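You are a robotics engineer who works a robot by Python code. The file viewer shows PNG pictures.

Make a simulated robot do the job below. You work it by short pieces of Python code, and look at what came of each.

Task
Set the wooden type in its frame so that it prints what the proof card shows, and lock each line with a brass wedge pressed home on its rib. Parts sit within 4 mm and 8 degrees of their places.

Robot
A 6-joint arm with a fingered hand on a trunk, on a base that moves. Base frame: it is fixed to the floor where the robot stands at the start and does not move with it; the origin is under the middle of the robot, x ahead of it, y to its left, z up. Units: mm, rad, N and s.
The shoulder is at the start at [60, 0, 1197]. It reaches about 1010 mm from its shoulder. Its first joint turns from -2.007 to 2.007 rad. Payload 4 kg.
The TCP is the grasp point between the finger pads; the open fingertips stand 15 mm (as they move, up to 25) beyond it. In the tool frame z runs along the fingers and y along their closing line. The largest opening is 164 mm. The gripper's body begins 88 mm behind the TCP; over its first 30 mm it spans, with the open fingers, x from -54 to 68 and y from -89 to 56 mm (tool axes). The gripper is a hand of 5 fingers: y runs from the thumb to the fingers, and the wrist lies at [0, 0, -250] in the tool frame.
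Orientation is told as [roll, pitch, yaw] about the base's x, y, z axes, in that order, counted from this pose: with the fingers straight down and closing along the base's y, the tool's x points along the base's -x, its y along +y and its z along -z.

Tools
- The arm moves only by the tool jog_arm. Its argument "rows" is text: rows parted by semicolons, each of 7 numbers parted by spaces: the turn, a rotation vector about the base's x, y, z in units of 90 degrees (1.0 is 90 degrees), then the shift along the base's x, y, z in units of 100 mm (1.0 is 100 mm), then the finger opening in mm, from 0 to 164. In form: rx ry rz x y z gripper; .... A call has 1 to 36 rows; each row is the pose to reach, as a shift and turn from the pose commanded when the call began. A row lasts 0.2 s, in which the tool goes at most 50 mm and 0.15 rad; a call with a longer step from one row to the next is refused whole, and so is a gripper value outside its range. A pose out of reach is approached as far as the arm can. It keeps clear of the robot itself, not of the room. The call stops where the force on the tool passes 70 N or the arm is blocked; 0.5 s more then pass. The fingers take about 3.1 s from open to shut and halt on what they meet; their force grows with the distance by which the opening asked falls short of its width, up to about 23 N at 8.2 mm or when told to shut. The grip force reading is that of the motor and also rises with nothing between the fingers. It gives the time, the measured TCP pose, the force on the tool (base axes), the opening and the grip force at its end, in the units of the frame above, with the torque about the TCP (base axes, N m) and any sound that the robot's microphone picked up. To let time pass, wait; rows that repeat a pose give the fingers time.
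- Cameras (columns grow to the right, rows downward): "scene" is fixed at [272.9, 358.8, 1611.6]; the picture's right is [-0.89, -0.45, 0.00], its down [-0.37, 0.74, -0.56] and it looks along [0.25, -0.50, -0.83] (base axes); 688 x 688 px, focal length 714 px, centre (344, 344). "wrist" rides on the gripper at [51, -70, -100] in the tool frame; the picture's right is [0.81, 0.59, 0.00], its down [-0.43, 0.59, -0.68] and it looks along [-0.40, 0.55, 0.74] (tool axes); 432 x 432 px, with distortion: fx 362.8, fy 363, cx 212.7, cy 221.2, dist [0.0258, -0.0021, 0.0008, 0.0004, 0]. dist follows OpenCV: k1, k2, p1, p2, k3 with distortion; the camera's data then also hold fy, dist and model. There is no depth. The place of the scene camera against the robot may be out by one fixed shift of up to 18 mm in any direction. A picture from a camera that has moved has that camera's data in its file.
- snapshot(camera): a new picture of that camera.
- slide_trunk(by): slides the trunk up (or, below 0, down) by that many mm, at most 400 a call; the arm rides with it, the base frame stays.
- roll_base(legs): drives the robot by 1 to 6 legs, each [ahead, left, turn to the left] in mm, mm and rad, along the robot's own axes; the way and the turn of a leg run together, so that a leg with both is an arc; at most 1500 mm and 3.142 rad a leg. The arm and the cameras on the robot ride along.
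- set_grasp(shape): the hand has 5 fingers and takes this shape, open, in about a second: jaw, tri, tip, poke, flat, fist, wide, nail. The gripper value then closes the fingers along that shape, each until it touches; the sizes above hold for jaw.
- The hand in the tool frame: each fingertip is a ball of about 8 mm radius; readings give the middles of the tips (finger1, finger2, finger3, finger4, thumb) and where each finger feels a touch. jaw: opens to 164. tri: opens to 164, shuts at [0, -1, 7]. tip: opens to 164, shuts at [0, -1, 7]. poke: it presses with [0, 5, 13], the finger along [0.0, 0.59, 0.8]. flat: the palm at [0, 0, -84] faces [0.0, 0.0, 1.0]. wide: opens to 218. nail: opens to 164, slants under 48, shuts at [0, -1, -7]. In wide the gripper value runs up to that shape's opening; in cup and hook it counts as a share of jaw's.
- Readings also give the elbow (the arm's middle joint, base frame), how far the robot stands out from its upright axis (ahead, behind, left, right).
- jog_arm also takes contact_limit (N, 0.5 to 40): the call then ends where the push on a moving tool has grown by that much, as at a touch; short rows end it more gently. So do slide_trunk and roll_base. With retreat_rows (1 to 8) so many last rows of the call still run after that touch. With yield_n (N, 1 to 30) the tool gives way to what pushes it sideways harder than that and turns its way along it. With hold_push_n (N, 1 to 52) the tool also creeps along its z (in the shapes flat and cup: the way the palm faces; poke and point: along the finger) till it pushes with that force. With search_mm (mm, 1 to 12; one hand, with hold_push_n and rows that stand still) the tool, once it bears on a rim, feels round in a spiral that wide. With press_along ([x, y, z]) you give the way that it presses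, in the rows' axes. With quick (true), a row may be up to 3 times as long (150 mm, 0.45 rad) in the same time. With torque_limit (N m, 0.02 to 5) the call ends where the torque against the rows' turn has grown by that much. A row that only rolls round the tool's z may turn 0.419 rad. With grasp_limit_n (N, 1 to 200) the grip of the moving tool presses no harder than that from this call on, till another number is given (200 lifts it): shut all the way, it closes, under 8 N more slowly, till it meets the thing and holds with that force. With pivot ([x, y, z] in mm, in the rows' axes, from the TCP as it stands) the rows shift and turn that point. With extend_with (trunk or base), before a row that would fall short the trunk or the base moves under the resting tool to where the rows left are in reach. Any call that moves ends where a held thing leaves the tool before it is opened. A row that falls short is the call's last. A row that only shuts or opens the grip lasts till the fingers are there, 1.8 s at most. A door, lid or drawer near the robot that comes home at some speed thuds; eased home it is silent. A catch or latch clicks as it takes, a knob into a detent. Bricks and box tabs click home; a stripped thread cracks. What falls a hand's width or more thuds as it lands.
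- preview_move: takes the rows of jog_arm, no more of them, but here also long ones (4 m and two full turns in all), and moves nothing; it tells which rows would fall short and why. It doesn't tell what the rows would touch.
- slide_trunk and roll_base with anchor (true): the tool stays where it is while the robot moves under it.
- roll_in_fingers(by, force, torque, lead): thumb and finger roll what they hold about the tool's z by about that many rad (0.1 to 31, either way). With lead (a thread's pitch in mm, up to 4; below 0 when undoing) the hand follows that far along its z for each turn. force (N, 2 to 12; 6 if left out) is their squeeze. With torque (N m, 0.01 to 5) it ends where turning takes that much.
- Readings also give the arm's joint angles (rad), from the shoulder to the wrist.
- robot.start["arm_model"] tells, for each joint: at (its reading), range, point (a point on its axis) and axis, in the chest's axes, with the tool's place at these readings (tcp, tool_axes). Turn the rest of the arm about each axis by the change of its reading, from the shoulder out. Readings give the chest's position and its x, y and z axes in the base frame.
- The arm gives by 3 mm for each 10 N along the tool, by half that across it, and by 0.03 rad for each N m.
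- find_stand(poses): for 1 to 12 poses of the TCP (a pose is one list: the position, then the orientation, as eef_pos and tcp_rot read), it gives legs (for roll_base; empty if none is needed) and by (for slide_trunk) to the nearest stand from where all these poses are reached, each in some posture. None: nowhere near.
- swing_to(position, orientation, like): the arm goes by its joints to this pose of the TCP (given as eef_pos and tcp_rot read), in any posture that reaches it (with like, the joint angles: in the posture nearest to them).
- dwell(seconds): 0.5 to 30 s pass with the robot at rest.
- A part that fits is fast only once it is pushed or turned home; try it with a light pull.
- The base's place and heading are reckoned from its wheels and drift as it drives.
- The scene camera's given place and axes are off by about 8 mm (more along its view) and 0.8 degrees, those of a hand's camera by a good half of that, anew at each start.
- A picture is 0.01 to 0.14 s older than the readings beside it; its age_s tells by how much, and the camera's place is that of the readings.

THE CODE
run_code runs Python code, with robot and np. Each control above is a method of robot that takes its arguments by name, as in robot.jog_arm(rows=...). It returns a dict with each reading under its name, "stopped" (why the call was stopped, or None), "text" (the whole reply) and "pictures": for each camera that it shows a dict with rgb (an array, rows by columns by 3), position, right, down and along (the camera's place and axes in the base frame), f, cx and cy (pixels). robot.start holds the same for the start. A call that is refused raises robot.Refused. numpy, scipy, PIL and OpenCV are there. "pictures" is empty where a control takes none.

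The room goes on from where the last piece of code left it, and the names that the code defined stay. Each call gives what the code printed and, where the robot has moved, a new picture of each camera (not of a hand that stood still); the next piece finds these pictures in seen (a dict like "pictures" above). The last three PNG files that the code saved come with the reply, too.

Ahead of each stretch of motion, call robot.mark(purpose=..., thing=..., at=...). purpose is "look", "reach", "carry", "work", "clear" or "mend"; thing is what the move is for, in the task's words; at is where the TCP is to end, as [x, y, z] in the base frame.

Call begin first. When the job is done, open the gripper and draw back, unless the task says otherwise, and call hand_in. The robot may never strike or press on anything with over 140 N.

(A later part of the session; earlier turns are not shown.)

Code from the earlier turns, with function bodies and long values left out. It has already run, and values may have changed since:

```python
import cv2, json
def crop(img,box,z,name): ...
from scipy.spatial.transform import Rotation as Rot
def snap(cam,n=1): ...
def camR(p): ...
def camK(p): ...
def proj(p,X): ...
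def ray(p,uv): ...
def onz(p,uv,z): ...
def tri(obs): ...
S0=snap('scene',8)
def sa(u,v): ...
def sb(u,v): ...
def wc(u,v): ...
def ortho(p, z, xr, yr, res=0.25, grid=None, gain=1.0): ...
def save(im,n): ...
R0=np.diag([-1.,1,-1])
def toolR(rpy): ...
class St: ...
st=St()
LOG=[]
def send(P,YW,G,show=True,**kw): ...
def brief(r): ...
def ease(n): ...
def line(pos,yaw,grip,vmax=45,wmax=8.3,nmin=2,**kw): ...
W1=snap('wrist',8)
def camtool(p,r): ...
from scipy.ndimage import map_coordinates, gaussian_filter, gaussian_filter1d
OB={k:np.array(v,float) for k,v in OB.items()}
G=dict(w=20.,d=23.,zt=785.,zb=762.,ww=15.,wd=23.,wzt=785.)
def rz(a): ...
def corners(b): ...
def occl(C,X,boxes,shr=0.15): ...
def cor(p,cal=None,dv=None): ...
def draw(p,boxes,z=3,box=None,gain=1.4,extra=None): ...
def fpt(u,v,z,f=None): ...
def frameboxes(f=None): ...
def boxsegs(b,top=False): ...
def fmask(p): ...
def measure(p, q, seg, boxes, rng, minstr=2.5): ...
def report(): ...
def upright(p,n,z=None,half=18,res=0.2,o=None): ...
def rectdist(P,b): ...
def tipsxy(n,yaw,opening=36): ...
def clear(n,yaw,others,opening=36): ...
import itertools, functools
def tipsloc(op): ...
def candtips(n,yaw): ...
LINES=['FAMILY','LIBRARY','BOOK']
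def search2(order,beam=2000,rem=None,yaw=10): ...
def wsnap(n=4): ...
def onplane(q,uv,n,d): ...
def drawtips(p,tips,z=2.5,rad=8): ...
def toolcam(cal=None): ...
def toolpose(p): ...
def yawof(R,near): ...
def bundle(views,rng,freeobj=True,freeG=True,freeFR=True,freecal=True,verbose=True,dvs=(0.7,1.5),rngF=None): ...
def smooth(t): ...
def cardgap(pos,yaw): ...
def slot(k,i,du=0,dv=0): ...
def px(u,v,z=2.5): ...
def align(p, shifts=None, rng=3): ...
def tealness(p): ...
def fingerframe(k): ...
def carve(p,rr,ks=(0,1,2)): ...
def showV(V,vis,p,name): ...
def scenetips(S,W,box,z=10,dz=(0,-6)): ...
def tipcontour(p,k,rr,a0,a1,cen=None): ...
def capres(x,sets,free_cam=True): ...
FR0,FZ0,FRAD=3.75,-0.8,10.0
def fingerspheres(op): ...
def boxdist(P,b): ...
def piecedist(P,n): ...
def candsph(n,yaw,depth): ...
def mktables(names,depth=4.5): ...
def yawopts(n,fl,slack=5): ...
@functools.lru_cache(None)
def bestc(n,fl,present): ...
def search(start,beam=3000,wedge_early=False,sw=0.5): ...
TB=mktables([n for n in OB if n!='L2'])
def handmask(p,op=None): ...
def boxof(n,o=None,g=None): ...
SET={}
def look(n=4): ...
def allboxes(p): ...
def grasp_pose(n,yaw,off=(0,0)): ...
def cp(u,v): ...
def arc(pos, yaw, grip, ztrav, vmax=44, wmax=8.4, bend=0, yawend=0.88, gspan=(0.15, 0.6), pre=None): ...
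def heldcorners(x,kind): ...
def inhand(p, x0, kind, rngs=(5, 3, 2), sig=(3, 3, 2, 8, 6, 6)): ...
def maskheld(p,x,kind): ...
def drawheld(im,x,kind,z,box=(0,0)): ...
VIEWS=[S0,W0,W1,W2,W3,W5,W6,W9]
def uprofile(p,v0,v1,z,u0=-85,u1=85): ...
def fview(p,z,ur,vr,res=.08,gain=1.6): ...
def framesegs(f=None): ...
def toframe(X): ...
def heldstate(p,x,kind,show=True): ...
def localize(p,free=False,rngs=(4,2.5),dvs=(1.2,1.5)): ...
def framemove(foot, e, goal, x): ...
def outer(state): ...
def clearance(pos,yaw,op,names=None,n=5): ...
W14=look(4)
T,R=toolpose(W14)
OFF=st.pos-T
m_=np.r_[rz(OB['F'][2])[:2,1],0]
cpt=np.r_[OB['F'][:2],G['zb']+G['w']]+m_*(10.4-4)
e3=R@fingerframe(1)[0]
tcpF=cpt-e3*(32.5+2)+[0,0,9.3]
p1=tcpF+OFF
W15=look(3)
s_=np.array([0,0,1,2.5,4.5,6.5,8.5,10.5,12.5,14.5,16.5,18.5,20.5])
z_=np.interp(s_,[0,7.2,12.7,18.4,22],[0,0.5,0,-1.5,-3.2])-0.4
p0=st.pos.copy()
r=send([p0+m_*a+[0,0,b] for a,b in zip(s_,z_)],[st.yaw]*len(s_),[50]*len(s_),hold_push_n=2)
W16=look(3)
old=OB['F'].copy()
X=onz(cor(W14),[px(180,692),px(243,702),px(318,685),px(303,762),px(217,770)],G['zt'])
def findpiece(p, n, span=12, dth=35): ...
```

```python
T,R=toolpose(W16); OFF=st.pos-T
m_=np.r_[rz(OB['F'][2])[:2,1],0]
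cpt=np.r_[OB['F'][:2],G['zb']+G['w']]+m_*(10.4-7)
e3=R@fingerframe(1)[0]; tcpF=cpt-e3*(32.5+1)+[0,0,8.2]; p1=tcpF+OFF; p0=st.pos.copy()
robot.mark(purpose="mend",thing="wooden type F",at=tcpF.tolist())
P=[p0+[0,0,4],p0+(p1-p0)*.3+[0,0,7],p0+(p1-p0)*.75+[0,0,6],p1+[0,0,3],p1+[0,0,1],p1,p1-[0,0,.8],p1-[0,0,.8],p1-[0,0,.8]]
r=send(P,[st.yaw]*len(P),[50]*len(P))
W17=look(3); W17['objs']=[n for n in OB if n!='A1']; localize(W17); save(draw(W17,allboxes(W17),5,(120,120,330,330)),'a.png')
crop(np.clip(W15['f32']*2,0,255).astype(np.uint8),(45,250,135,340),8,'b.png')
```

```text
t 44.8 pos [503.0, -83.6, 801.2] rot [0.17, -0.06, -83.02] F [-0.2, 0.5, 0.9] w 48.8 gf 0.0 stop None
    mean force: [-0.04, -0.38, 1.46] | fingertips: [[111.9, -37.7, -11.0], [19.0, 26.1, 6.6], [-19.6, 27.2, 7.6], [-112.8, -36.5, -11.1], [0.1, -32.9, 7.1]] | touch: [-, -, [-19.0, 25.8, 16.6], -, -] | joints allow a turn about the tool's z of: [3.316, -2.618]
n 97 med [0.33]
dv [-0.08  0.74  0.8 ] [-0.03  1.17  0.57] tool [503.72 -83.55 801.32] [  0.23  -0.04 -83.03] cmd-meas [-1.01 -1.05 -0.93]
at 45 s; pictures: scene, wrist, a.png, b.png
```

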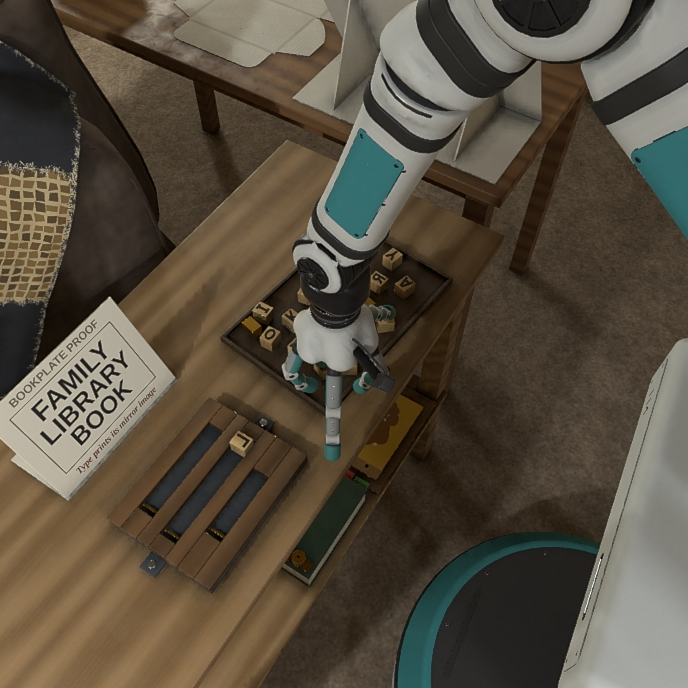

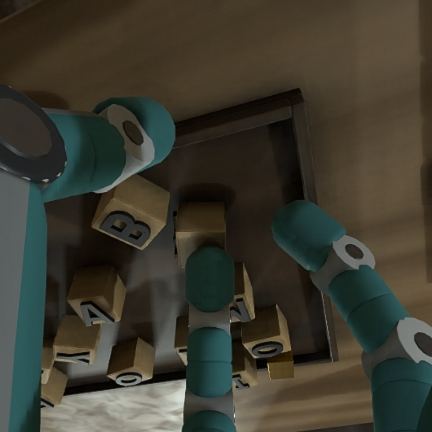

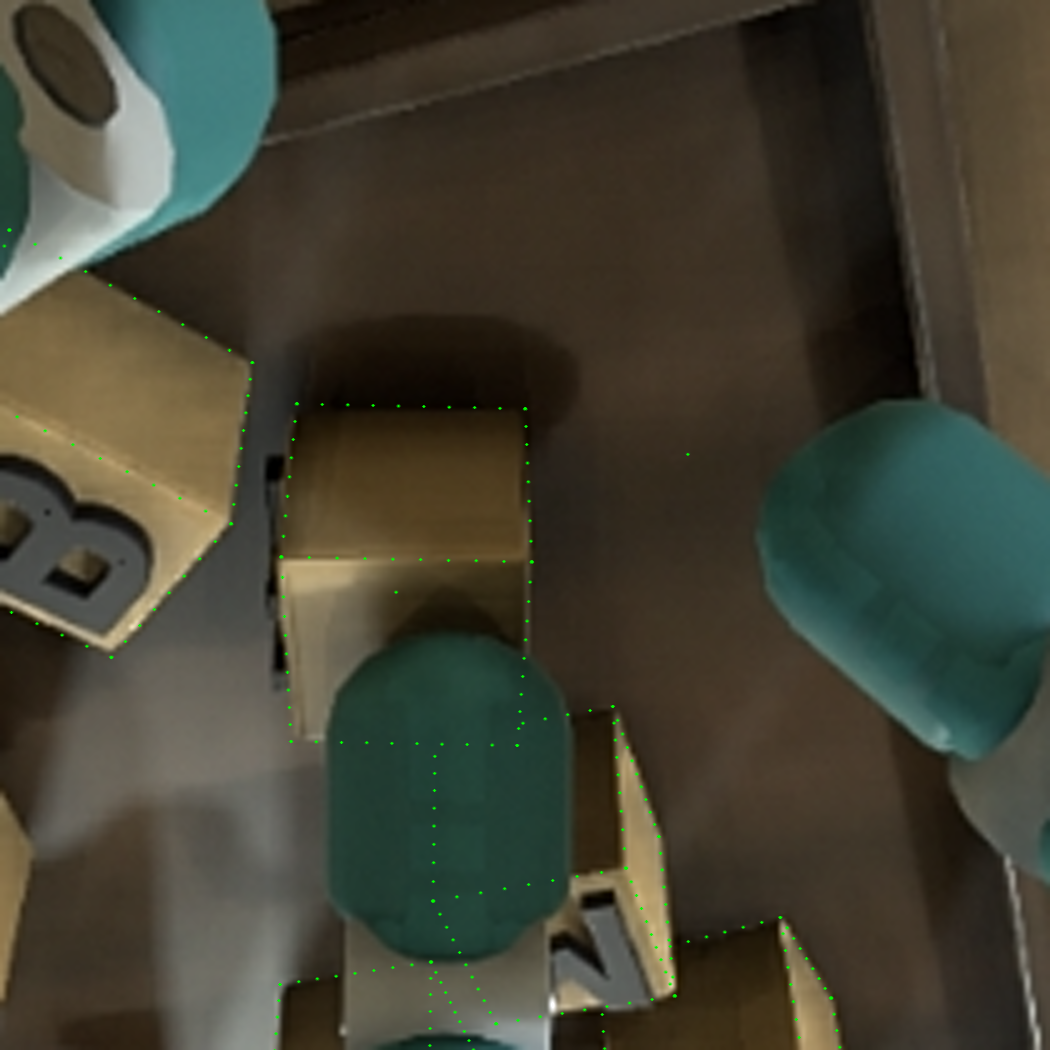

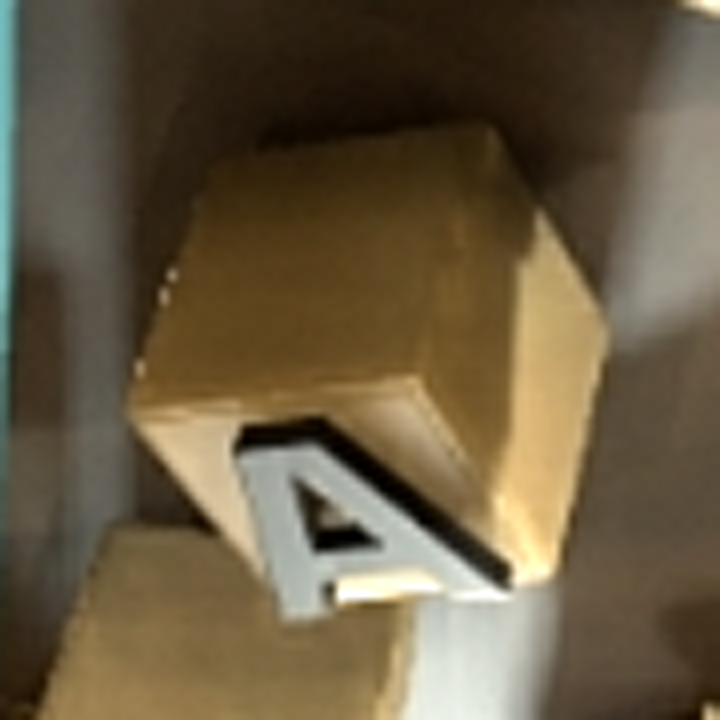

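```python
p0=st.pos.copy()
P=[p0+m_*a+[0,0,b] for a,b in ((0,-.7),(1.5,-.5),(3.5,-.3),(6,-.2),(8,-.2),(8,-.2),(8,-.2))]
r=send(P,[st.yaw]*len(P),[50]*len(P))
W18=look(3); W18['objs']=[n for n in OB if n!='A1']; W18['dv']=W17['dv'].copy(); save(draw(W18,allboxes(W18),5,(120,120,330,330)),'a.png')
```

```text
t 46.4 pos [506.4, -77.6, 800.4] rot [0.34, -0.29, -82.96] F [-0.3, -1.4, 4.4] w 49.0 gf 0.0 stop None
    mean force: [-0.41, -1.03, 3.53] | fingertips: [[111.9, -37.7, -11.0], [19.0, 26.1, 6.6], [-20.5, 25.6, 6.6], [-112.8, -36.5, -11.1], [0.1, -32.9, 7.1]] | touch: [-, -, [-23.0, 21.7, 14.8], -, -] | joints allow a turn about the tool's z of: [3.316, -2.618]
at 46 s; pictures: scene, wrist, a.png
```

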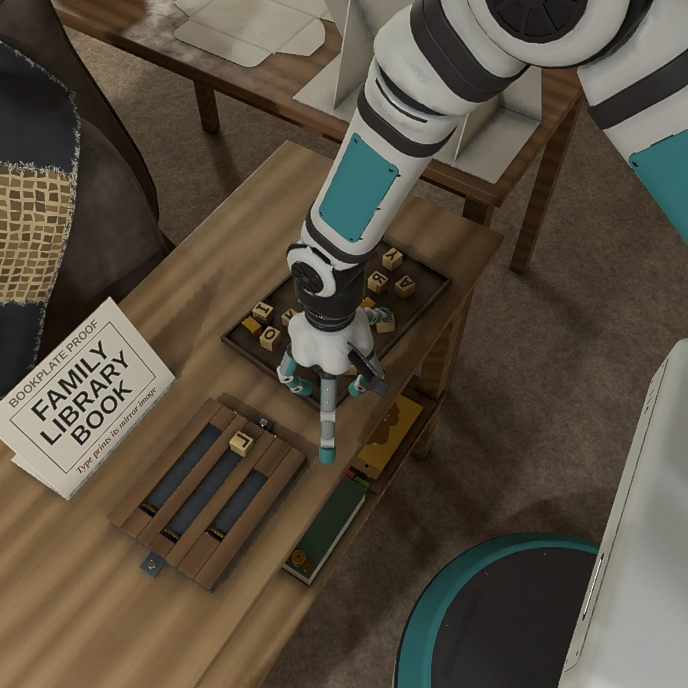

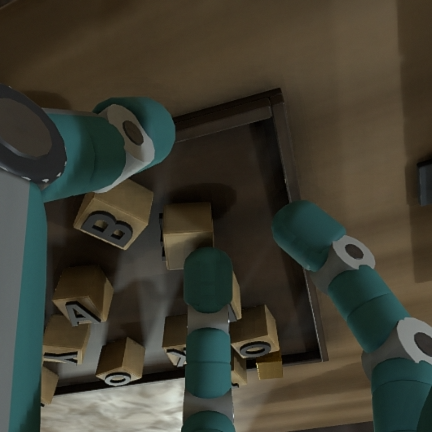

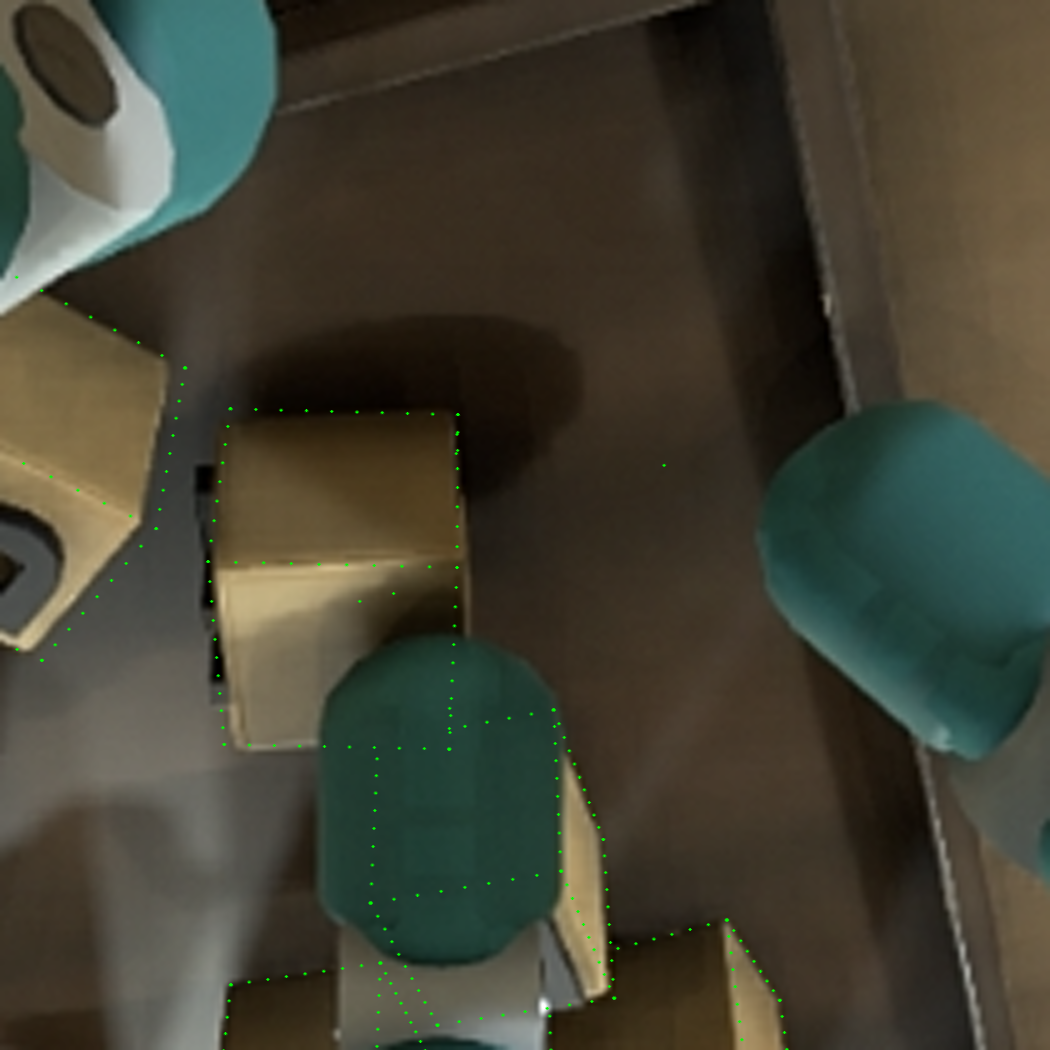

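```python
p=look(3); print(np.abs(p['f32']-W18['f32'])[190:280,150:240].mean(), np.abs(p['f32']-W18['f32'])[20:100,150:240].mean())
def cp2(u,v): return np.array([45+(u+.5)/8-.5,250+(v+.5)/8-.5])
X=onz(cor(W15),[cp2(130,412),cp2(420,378),cp2(555,578)],G['zt']); d=(X[1]-X[2]); OB['A1']=np.r_[(X[0]+X[2])[:2]/2,np.degrees(np.arctan2(d[1],d[0]))%360]
for rg in(3,2): bundle([W14,W15],rg,['A1'],False,False,False)
print(OB['A1'])
W18['objs']=[n for n in OB if n!='F']; localize(W18)
T,R=toolpose(W18)
def rolled(phi,ds=0):
    # corners of the F rolled by phi about its base edge
    c=corners(boxof('F')); piv=np.r_[OB['F'][:2],G['zb']]+m_*10.4; ax=np.cross([0,0,1.],m_)
    return (c-piv)@Rot.from_rotvec(ax*np.radians(phi)).as_matrix().T+piv+m_*ds
im=draw(W18,allboxes(W18),8,(140,180,260,300))
for phi,col in ((0,(255,0,0)),(8,(0,0,255))):
    for u in (proj(cor(W18),rolled(phi))-[140,180]+.5)*8-.5: cv2.circle(im,(int(u[0]),int(u[1])),4,col,-1)
save(im,'a.png')
tp=T+R@(np.array(st.last['touch'][2])-[0,0,7.5]); print('touch s,z',(tp-np.r_[OB['F'][:2],0])@m_-10.4,tp[2]-G['zb'])
```

```text
1.2682306 1.6444137
n 185 med [0.33, 0.25]
n 180 med [0.33, 0.24]
[ 543.86 -174.51  161.58]
n 77 med [0.18]
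dv [1.65 0.72 0.13] [-0.08  0.9  -1.29] tool [507.49 -77.59 801.04] [  0.21  -0.16 -82.96] cmd-meas [-0.75 -0.11 -0.85]
touch s,z -5.300440981720371 20.347090398656064
at 46 s; pictures: a.png
```

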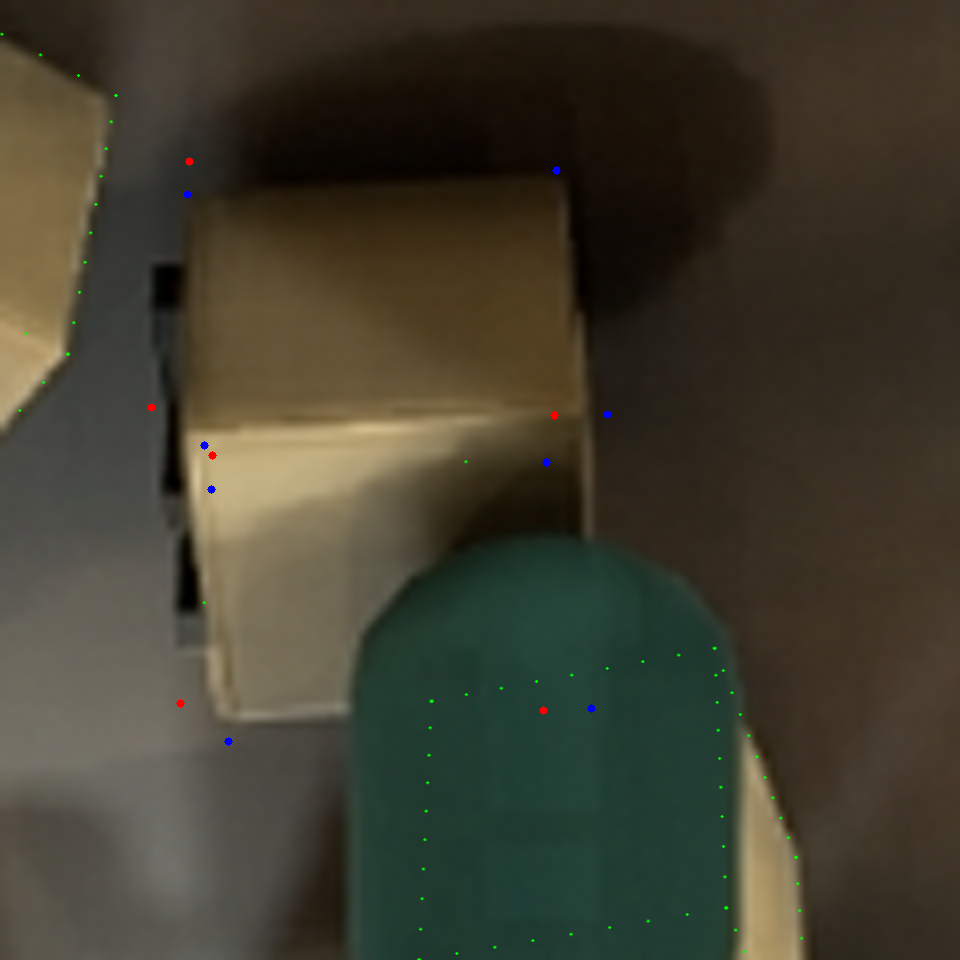

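```python
p0=st.pos.copy(); ss=np.array([1.5,6.5,11.5,15.5,18.5]); zs=np.sqrt(25.1**2-ss**2)-24.8
P=[p0+m_*(a+3.4)+[0,0,b] for a,b in zip(ss,zs)]
print(zs,clearance(T+P[-1]-p0,st.yaw,50))
r=send(P,[st.yaw]*len(P),[50]*len(P))
W19=look(3); W19['objs']=[n for n in OB if n!='F']; localize(W19); save(draw(W19,allboxes(W19),5,(80,120,290,330)),'a.png')
```

```text
[ 0.26 -0.56 -2.49 -5.06 -7.84] ([(12.6, 'F'), (14.1, 'M'), (41.1, 'B2'), (47.5, 'O1'), (60.5, 'L2')], [(17.0, 'I2'), (27.6, 'A1')], [(14.4, 'B2'), (26.0, 'A1')])
t 47.8 pos [518.3, -58.3, 790.9] rot [0.11, -0.06, -83.08] F [0.1, 0.0, 0.4] w 49.0 gf 0.2 stop None
    fingertips: [[111.9, -37.7, -11.0], [19.0, 26.1, 6.6], [-18.9, 27.4, 5.2], [-112.8, -36.5, -11.1], [0.1, -32.9, 7.1]] | joints allow a turn about the tool's z of: [3.142, -2.793]
n 47 med [0.3]
dv [ 0.15  0.69 -0.52] [ 0.69  0.19 -0.08] tool [517.97 -58.26 792.09] [  0.07   0.09 -82.99] cmd-meas [-0.17 -0.53  0.27]
at 48 s; pictures: scene, wrist, a.png
```

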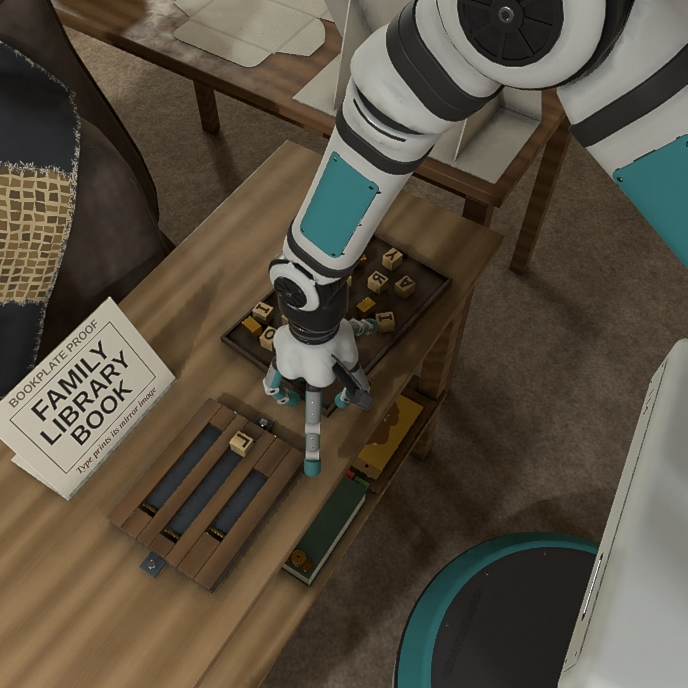

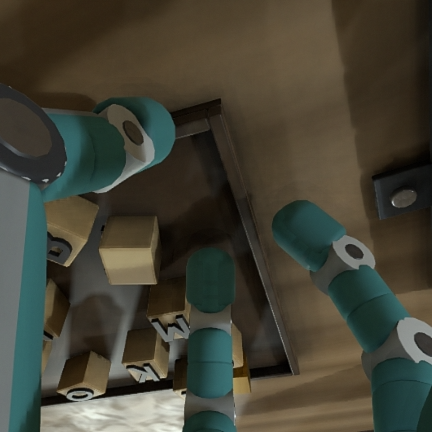

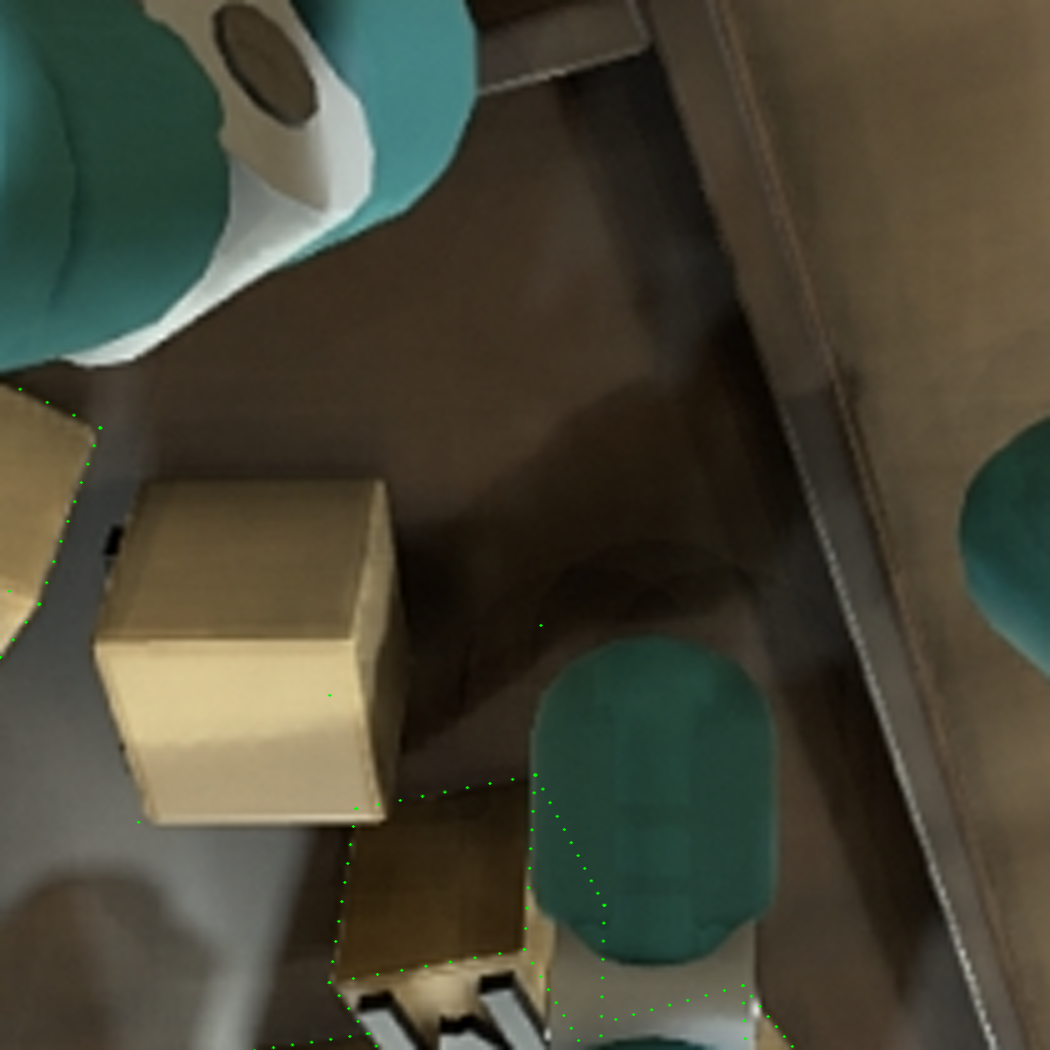

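```python
W19['objs']=list(OB); localize(W19,['F'],(4,2)); print(OB['F'])
q=cor(S0); print('table',[onz(q,[uv],769.5)[0][:2] for uv in ([502.5,233],[412,381],[330,515],[222,686])])
save(ortho(q,769.5,(380,620),(-260,120),0.35,20,1.5),'a.png')
save(ortho(cor(W1),769.5,(380,620),(-260,120),0.35,20,1.5),'b.png')
PINCH=lambda m:np.array([-m*5.6,-1.0,0])
def pinchpose(c,alpha,m,da=0,dl=0,dyaw=0):
    # TCP xy and yaw for a pinch along alpha at point c; dl>0 moves the pinch toward the spare finger's side
    yaw=alpha-(72 if m>0 else 108)+dyaw; Ra=rz(alpha)
    return (np.r_[c[:2],0]+Ra@[da,m*dl,0]-(rz(yaw)@R0)@PINCH(m))[:2],yaw
CAND=np.array([(da,dl,dy,op) for da in np.arange(-4,4.1,1) for dl in np.arange(-3,4.1,1) for dy in (-12,-8,-4,0,4,8,12) for op in (26,27.5,29,31,33)])
FS={op:fingerspheres(op) for op in set(CAND[:,3])}
def candpts(n,alpha,m,depth):
    z=boxof(n)[6]-depth+FZ0; A_=[];O_=[]
    for da,dl,dy,op in CAND:
        xy,yaw=pinchpose(OB[n],alpha,m,da,dl,dy); Rt=(rz(yaw)@R0).T; p=np.r_[xy,z]
        A_.append(FS[op].reshape(-1,3)@Rt+p); O_.append(np.r_[outer(0),outer(1)]@Rt+p)
    return np.array(A_),np.array(O_)
def bestgrasp(n,alpha,m,depth,names=None,cap=2.5):
    A_,O_=candpts(n,alpha,m,depth); names=names or [k for k in OB]
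    c=np.min([(piecedist(A_,k)-FRAD).min(1) for k in names],0); o=np.min([(piecedist(O_,k)-FRAD) for k in names],0)
    o0,o1=o[:,:4].min(1),o[:,4:].min(1)
    sc=np.minimum(c,cap)-.05*abs(CAND[:,0])-.05*abs(CAND[:,1]-.5)-.04*abs(CAND[:,2])+.1*np.minimum(o1,1)+np.minimum(o0,1)
    i=sc.argmax(); return CAND[i],round(c[i],1),round(o0[i],1),round(o1[i],1)
print(bestgrasp('F',OB['F'][2],-1,4.5))
```

```text
n 64 med [0.26]
dv [ 0.09  0.79 -0.39] [ 0.47  0.35 -0.03] tool [517.88 -58.16 792.19] [  0.05   0.09 -82.99] cmd-meas [-0.09 -0.63  0.16]
[ 531.03 -103.94  -27.45]
table [array([ 397.12, -466.89]), array([ 415.41, -145.11]), array([428.2 ,  78.76]), array([444.19, 303.32])]
(array([ -2.,   4., -12.,  29.]), np.float64(0.3), np.float64(52.7), np.float64(54.9))
at 48 s; pictures: a.png, b.png
```

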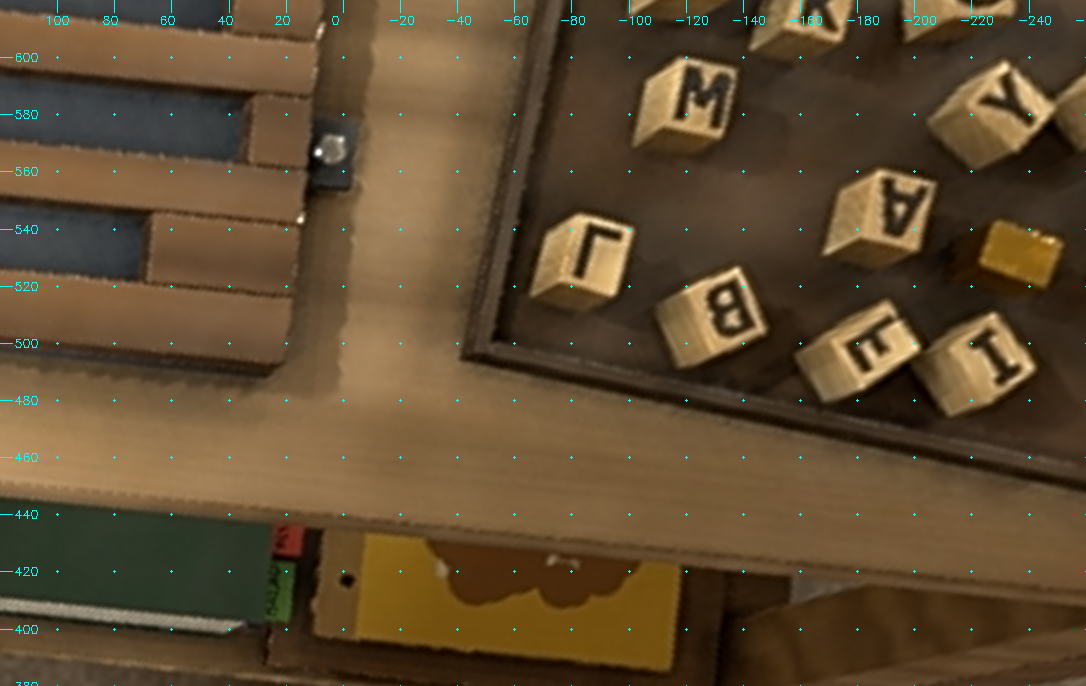

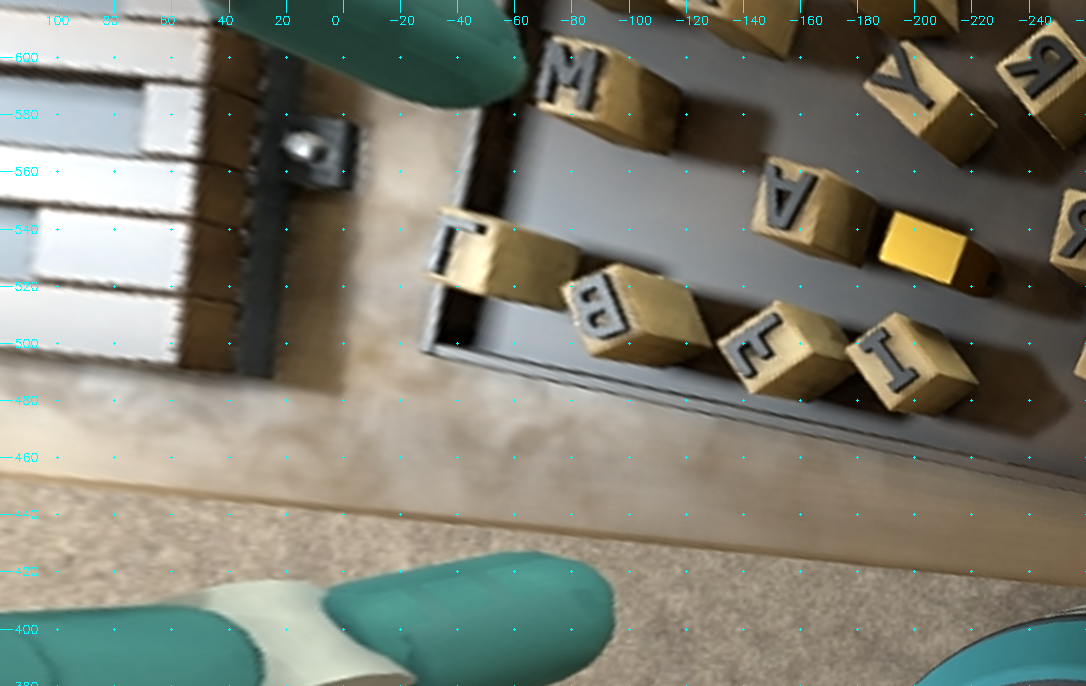

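```python
for m,al in ((-1,OB['F'][2]),(1,OB['F'][2]+180)):
    for names in ([k for k in OB],[k for k in OB if k!='B2']):
        cd=bestgrasp('F',al,m,4.0,names); xy,yaw=pinchpose(OB['F'],al,m,*cd[0][:3]); print(m,cd,round(yaw),clearance(np.r_[xy,793.3-4.8],yaw,cd[0][3],names)[0])
DEPTH=3.2
def gopts(n):
    # (alpha, mirror, place turn): the spare finger must end on the line's free side
    th=OB[n][2]; out=[(th,1,0),(th+180,-1,180)]
    if n[0] in 'IOW': out+=[(th+180,1,0),(th,-1,180)]
    return out
def mktables(names):
    T={}
    for n in names:
        for gi,(al,m,pt) in enumerate(gopts(n)):
            A_,O_=candpts(n,al,m,DEPTH); t={}
            for k in names:
                dd=np.hypot(*(OB[k][:2]-OB[n][:2]))
                if dd<75: t[k]=((piecedist(A_,k)-FRAD).min(1),None,None)
                elif dd<150:
                    o=piecedist(O_,k)-FRAD
                    if o.min()<1: t[k]=(None,o[:,:4].min(1),o[:,4:].min(1))
            T[n,gi]=t
    return T
@functools.lru_cache(None)
def bestc(n,gi,present):
    t=TB[n,gi]; big=np.full(len(CAND),9.)
    c=np.min([big]+[v[0] for k,v in t.items() if v[0] is not None and (k in present or k==n)],0)
    o0=np.min([big]+[v[1] for k,v in t.items() if v[1] is not None and k in present],0); o1=np.min([big]+[v[2] for k,v in t.items() if v[1] is not None and k in present],0)
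    pen=np.maximum(0,2-c)**2*1.5+.05*abs(CAND[:,0])+.05*abs(CAND[:,1]-.5)+.04*abs(CAND[:,2])+.12*np.maximum(0,-o1)+np.maximum(0,.5-o0)
    i=pen.argmin(); return float(pen[i]),round(float(c[i]),1),round(float(o0[i]),1),round(float(o1[i]),1),tuple(map(float,CAND[i]))
def yawsfor(n,y):
    j1=-np.degrees(np.arctan2(OB[n][1],OB[n][0]-61)); lo,hi=-262-j1,82-j1
    return [y+k for k in(-1080,-720,-360,0,360) if lo+1.5<y+k<hi-1.5]
def search(cnt,rem,yaw,last=-1,beam=1500,wedge_early=False,sw=0.5):
    B=[(0,tuple(cnt),frozenset(rem),yaw,last,[])]
    for step in range(len(rem)):
        N={}
        for cost,cnt,rem,yaw,last,seq in B:
            for k in range(3):
                if cnt[k]>len(LINES[k]): continue
                ch=(LINES[k]+'W')[cnt[k]]
                if ch=='W' and not wedge_early and any(m[0]!='W' for m in rem): continue
                for n in rem:
                    if n[0]!=ch: continue
                    for gi,(al,m,pt) in enumerate(gopts(n)):
                        pen,c,o0,o1,cd=bestc(n,gi,frozenset(j for j in rem if j in TB[n,gi]))
                        yp=-78 if pt==0 else 66
                        for y in yawsfor(n,al-(72 if m>0 else 108)+cd[2]):
                            far=k>0 and cnt[k-1]>cnt[k]-1; near=k<2 and cnt[k+1]>max(0,cnt[k]-2)
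                            cc=cost+(max(abs(y-yaw),50)+max(abs(yp-y),50))/150+pen+(k!=last)*sw+1.0*(far and near and ch!='W')
                            c2=list(cnt);c2[k]+=1; key=(tuple(c2),rem-{n},yp,k)
                            if key not in N or N[key][0]>cc: N[key]=(cc,tuple(c2),rem-{n},yp,k,seq+[(n,k,cnt[k],gi,round(y),yp,c,o0,o1,cd)])
        B=sorted(N.values(),key=lambda a:a[0])[:beam]
    return B[0]
OBF=OB['F'].copy(); OB['F']=np.array([470,-10,90.]); LYING=set(); rem=[n for n in OB if n not in SET]; TB=mktables(rem); bestc.cache_clear()
for we in (False,True):
    b=search((0,1,0),rem,-18,1,wedge_early=we); print(b[0])
    for s_ in b[5]: print('  ',s_)
OB['F']=OBF; LYING={'F'}
```

```text
-1 (array([ -1. ,   4. , -12. ,  27.5]), np.float64(0.5), np.float64(53.4), np.float64(54.3)) -147 [(0.5, 'F'), (0.5, 'M'), (2.0, 'B2'), (11.4, 'A1'), (35.7, 'K')]
-1 (array([ -1. ,   4. , -12. ,  27.5]), np.float64(0.5), np.float64(53.4), np.float64(58.8)) -147 [(0.5, 'F'), (0.5, 'M'), (11.4, 'A1'), (35.7, 'K'), (43.6, 'O1')]
1 (array([-3.,  0.,  0., 26.]), np.float64(-10.0), np.float64(7.1), np.float64(1.3)) 81 [(-10.0, 'B2'), (-7.2, 'M'), (-2.1, 'F'), (31.3, 'K'), (34.8, 'O1')]
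1 (array([  3.,   4., -12.,  29.]), np.float64(0.6), np.float64(1.8), np.float64(-8.6)) 69 [(0.6, 'M'), (0.8, 'F'), (32.4, 'A1'), (35.6, 'K'), (43.6, 'O1')]
32.87849273556301
   ('I2', 1, 1, 0, -35, -78, 2.3, 9.0, 9.0, (0.0, 1.0, 0.0, 29.0))
   ('B2', 1, 2, 0, -47, -78, 2.8, 5.5, 0.4, (2.0, 0.0, 0.0, 31.0))
   ('R2', 1, 3, 0, -92, -78, 2.0, 9.0, 9.0, (1.0, 4.0, -8.0, 27.5))
   ('A1', 1, 4, 1, -126, 66, 1.9, 9.0, 9.0, (0.0, -1.0, 0.0, 29.0))
   ('B1', 2, 0, 0, 39, -78, 1.8, 9.0, 9.0, (0.0, -1.0, -4.0, 29.0))
   ('O2', 2, 1, 1, -26, 66, 2.0, 9.0, 3.3, (0.0, -1.0, -12.0, 29.0))
   ('O1', 2, 2, 2, 23, -78, 1.1, 9.0, 9.0, (4.0, -2.0, 8.0, 33.0))
   ('K', 2, 3, 1, -134, 66, 2.3, 9.0, -3.6, (-2.0, 4.0, -12.0, 33.0))
   ('F', 0, 0, 0, 18, -78, 2.3, 9.0, 9.0, (0.0, 0.0, 0.0, 29.0))
   ('A2', 0, 1, 0, -4, -78, 2.3, 9.0, 0.1, (0.0, -1.0, 0.0, 29.0))
   ('M', 0, 2, 0, -85, -78, 2.3, 5.1, 1.8, (0.0, 0.0, 0.0, 29.0))
   ('I1', 0, 3, 0, -83, -78, 1.9, 9.0, 9.0, (4.0, 1.0, -8.0, 33.0))
   ('R1', 1, 5, 0, -123, -78, 0.1, 9.0, 9.0, (-4.0, -1.0, 0.0, 33.0))
   ('Y1', 1, 6, 0, -24, -78, 2.3, 9.0, 8.3, (0.0, 0.0, 0.0, 29.0))
   ('L1', 0, 4, 1, -119, 66, 2.0, 9.0, 9.0, (3.0, -3.0, -4.0, 33.0))
   ('Y2', 0, 5, 0, 1, -78, 2.3, 9.0, 9.0, (0.0, 0.0, 0.0, 29.0))
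   ('W2', 0, 6, 0, -30, -78, 2.1, 9.0, 9.0, (0.0, 0.0, 0.0, 29.0))
   ('W1', 1, 7, 0, -90, -78, 2.1, 9.0, 9.0, (0.0, 0.0, 0.0, 29.0))
   ('W3', 2, 4, 2, -2, -78, 2.1, 9.0, 9.0, (0.0, 0.0, 0.0, 29.0))
30.643609522978952
   ('I2', 1, 1, 0, -35, -78, 2.3, 9.0, 9.0, (0.0, 1.0, 0.0, 29.0))
   ('B1', 1, 2, 0, 39, -78, 1.8, 9.0, 9.0, (0.0, -1.0, -4.0, 29.0))
   ('R2', 1, 3, 0, -92, -78, 2.0, 9.0, 9.0, (1.0, 4.0, -8.0, 27.5))
   ('A1', 1, 4, 1, -126, 66, 1.9, 9.0, 9.0, (0.0, -1.0, 0.0, 29.0))
   ('R1', 1, 5, 1, 17, 66, -0.0, 9.0, 6.5, (2.0, 0.0, -4.0, 26.0))
   ('Y2', 1, 6, 0, 1, -78, 2.0, 9.0, 9.0, (0.0, -2.0, 0.0, 29.0))
   ('W3', 1, 7, 2, -2, -78, 2.1, 9.0, 9.0, (0.0, 0.0, 0.0, 29.0))
   ('B2', 2, 0, 0, -47, -78, 2.3, 6.6, 8.4, (0.0, 0.0, 0.0, 29.0))
   ('O2', 2, 1, 1, -14, 66, 2.3, 9.0, 9.0, (0.0, 0.0, 0.0, 29.0))
   ('O1', 2, 2, 2, 23, -78, 1.1, 9.0, 9.0, (4.0, -2.0, 8.0, 33.0))
   ('K', 2, 3, 1, -134, 66, 2.3, 9.0, 9.0, (0.0, 4.0, -12.0, 29.0))
   ('W1', 2, 4, 1, 54, 66, 2.1, 9.0, 9.0, (0.0, 0.0, 0.0, 29.0))
   ('F', 0, 0, 0, 18, -78, 2.3, 9.0, 9.0, (0.0, 0.0, 0.0, 29.0))
   ('A2', 0, 1, 0, -4, -78, 2.3, 9.0, 0.1, (0.0, -1.0, 0.0, 29.0))
   ('M', 0, 2, 0, -85, -78, 2.3, 5.1, 1.8, (0.0, 0.0, 0.0, 29.0))
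   ('I1', 0, 3, 0, -75, -78, 2.3, 9.0, 9.0, (0.0, 0.0, 0.0, 29.0))
   ('L1', 0, 4, 1, -119, 66, 2.0, 9.0, 9.0, (3.0, -3.0, -4.0, 33.0))
   ('Y1', 0, 5, 0, -24, -78, 2.3, 9.0, 9.0, (0.0, 0.0, 0.0, 29.0))
   ('W2', 0, 6, 0, -30, -78, 2.1, 9.0, 9.0, (0.0, 0.0, 0.0, 29.0))
at 48 s; pictures: none, as the robot has not moved
```

```python
T,R=toolpose(W19); OFF=st.pos-T
def reachover(xy,yaw,op,z,ztrav=815,**kw):
    P,Y,Gp=arc(np.r_[xy,z]+OFF,yaw,op,ztrav+OFF[2],**kw)
    print('rows',len(P),'card',round(min(cardgap(p,y) for p,y in zip(P,Y))))
    return send(P,Y,Gp)
cd=(-1,4,-12,27.5); xy,yaw=pinchpose(OB['F'],OB['F'][2],-1,*cd[:3])
robot.mark(purpose="mend",thing="wooden type F",at=[*xy,789])
r=reachover(xy,yaw,27.5,808,810)
W20=look(4); print(align(W20)); localize(W20); localize(W20,['F','B2','M'],(2.5,2)); T,R=toolpose(W20); print(OB['F'],OB['M'],OB['B2'])
print(bestgrasp('F',OB['F'][2],-1,3.5),clearance(np.r_[T[:2],789],yawof(R,st.yaw)[2],r['width']))
save(draw(W20,allboxes(W20),2.5),'a.png')
```

```text
rows 12 card 106
t 50.7 pos [525.6, -110.7, 806.1] rot [0.06, 0.0, -147.25] F [0.0, 1.1, -0.1] w 28.5 gf 0.0 stop None
    fingertips: [[112.3, -36.0, -9.8], [12.8, 17.0, 6.5], [-13.2, 17.7, 5.6], [-112.1, -36.7, -11.3], [-0.1, -22.3, 5.4]] | joints allow a turn about the tool's z of: [2.269, -3.665]
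(np.float64(4267.197251965706), np.float64(2.1000000000000014), np.float64(1.7763568394002505e-15))
n 140 med [0.32]
dv [1.42 0.92 1.65] [-0.23 -0.97 -0.23] tool [ 525.17 -111.59  808.56] [   0.08    0.1  -147.34] cmd-meas [-1.14  0.08 -0.39]
n 140 med [0.27]
dv [1.19 0.63 1.6 ] [-0.54 -1.75  0.28] tool [ 525.04 -111.85  808.48] [   0.07    0.12 -147.29] cmd-meas [-1.01  0.34 -0.32]
[ 530.84 -104.21  -28.37] [ 576.68 -111.56  -12.51] [ 503.23 -121.2    25.01]
(array([  0.,   4., -12.,  26.]), np.float64(0.8), np.float64(55.8), np.float64(54.0)) ([(-0.3, 'M'), (2.3, 'F'), (3.8, 'B2'), (10.1, 'A1'), (34.2, 'K')], [(54.4, 'L2'), (69.0, 'O1')], [(53.9, 'B2'), (58.6, 'M')])
at 51 s; pictures: scene, wrist, a.png
```

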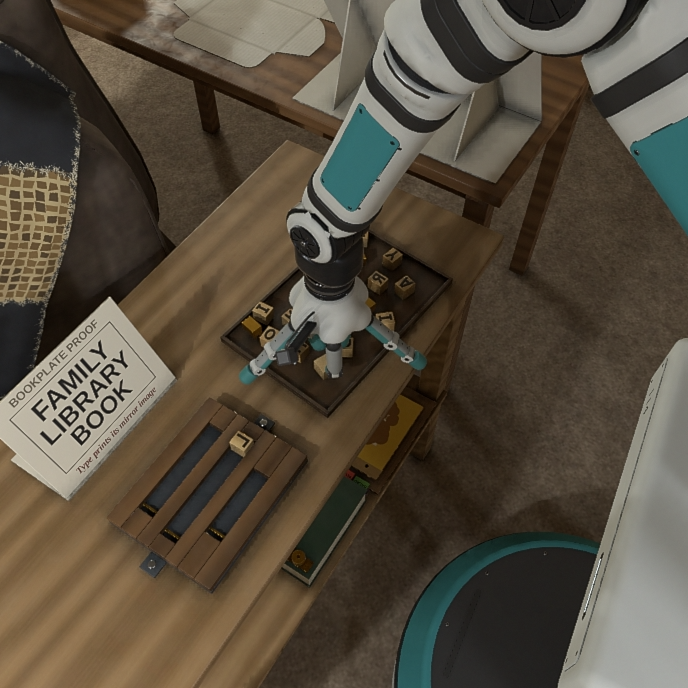

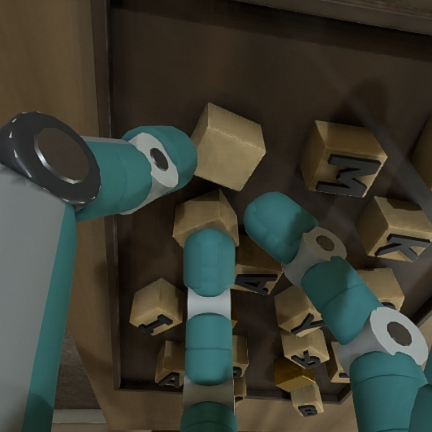

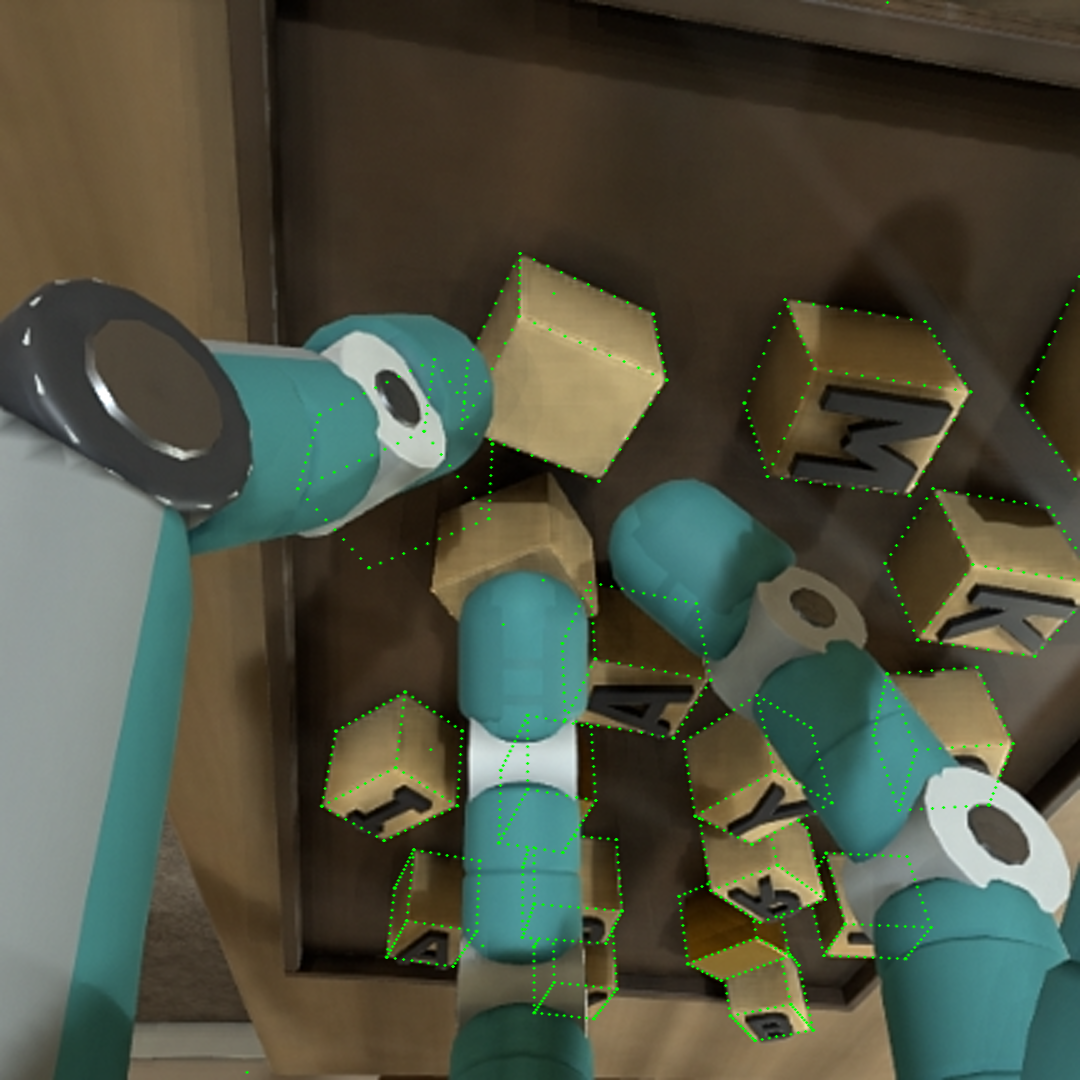

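```python
S20=snap('scene',8)
crop(np.clip(W20['f32']*2,0,255).astype(np.uint8),(150,165,290,305),7,'a.png')
crop(np.clip(S20['f32']*1.5,0,255).astype(np.uint8),(290,300,400,410),9,'b.png')
save(draw(W19,allboxes(W19),2.5),'c.png')
print(LOG[-1]['text']); print(LOG[-2]['text'])
```

```text
t: 50.7
eef_pos: [525.6, -110.7, 806.1]
tcp_rot: [0.001, 0.0, -2.57]
force: [0.0, 1.1, -0.1]
wrist_torque: [-0.01, -0.01, 0.01]
width: 28.5
gripper_force: 0.0
shape: tip
fingertips: [[112.3, -36.0, -9.8], [12.8, 17.0, 6.5], [-13.2, 17.7, 5.6], [-112.1, -36.7, -11.3], [-0.1, -22.3, 5.4]]
joint angles: [0.236, 0.801, 0.0, 1.934, -0.002, 0.403, 0.768]
elbow: [329.8, -63.3, 1416.6]
joints allow a turn about the tool's z of: [2.269, -3.665]
trunk travel left (down, up): [-725.0, 265.0]
robot x, y, heading: [1.9, 0.6, -0.0]
stands out: [613.0, 308.0, 308.0, 308.0]
chest position: [0.9, 0.8, 1195.7]
chest axes: [[1.0, 0.0, -0.0017], [0.0, 1.0, -0.0003], [0.0017, 0.0003, 1.0]]
t: 47.8
eef_pos: [518.3, -58.3, 790.9]
tcp_rot: [0.002, -0.001, -1.45]
force: [0.1, 0.0, 0.4]
wrist_torque: [-0.01, -0.01, -0.02]
width: 49.0
gripper_force: 0.2
shape: tip
fingertips: [[111.9, -37.7, -11.0], [19.0, 26.1, 6.6], [-18.9, 27.4, 5.2], [-112.8, -36.5, -11.1], [0.1, -32.9, 7.1]]
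joint angles: [0.127, 0.82, 0.0, 1.972, -0.002, 0.344, -0.246]
elbow: [338.9, -38.6, 1408.4]
joints allow a turn about the tool's z of: [3.142, -2.793]
trunk travel left (down, up): [-725.0, 265.0]
robot x, y, heading: [1.9, 0.6, -0.0]
stands out: [587.0, 308.0, 308.0, 308.0]
chest position: [1.0, 1.1, 1195.7]
chest axes: [[1.0, 0.0, -0.0017], [0.0, 1.0, -0.0006], [0.0017, 0.0006, 1.0]]
at 51 s; pictures: a.png, b.png, c.png
```

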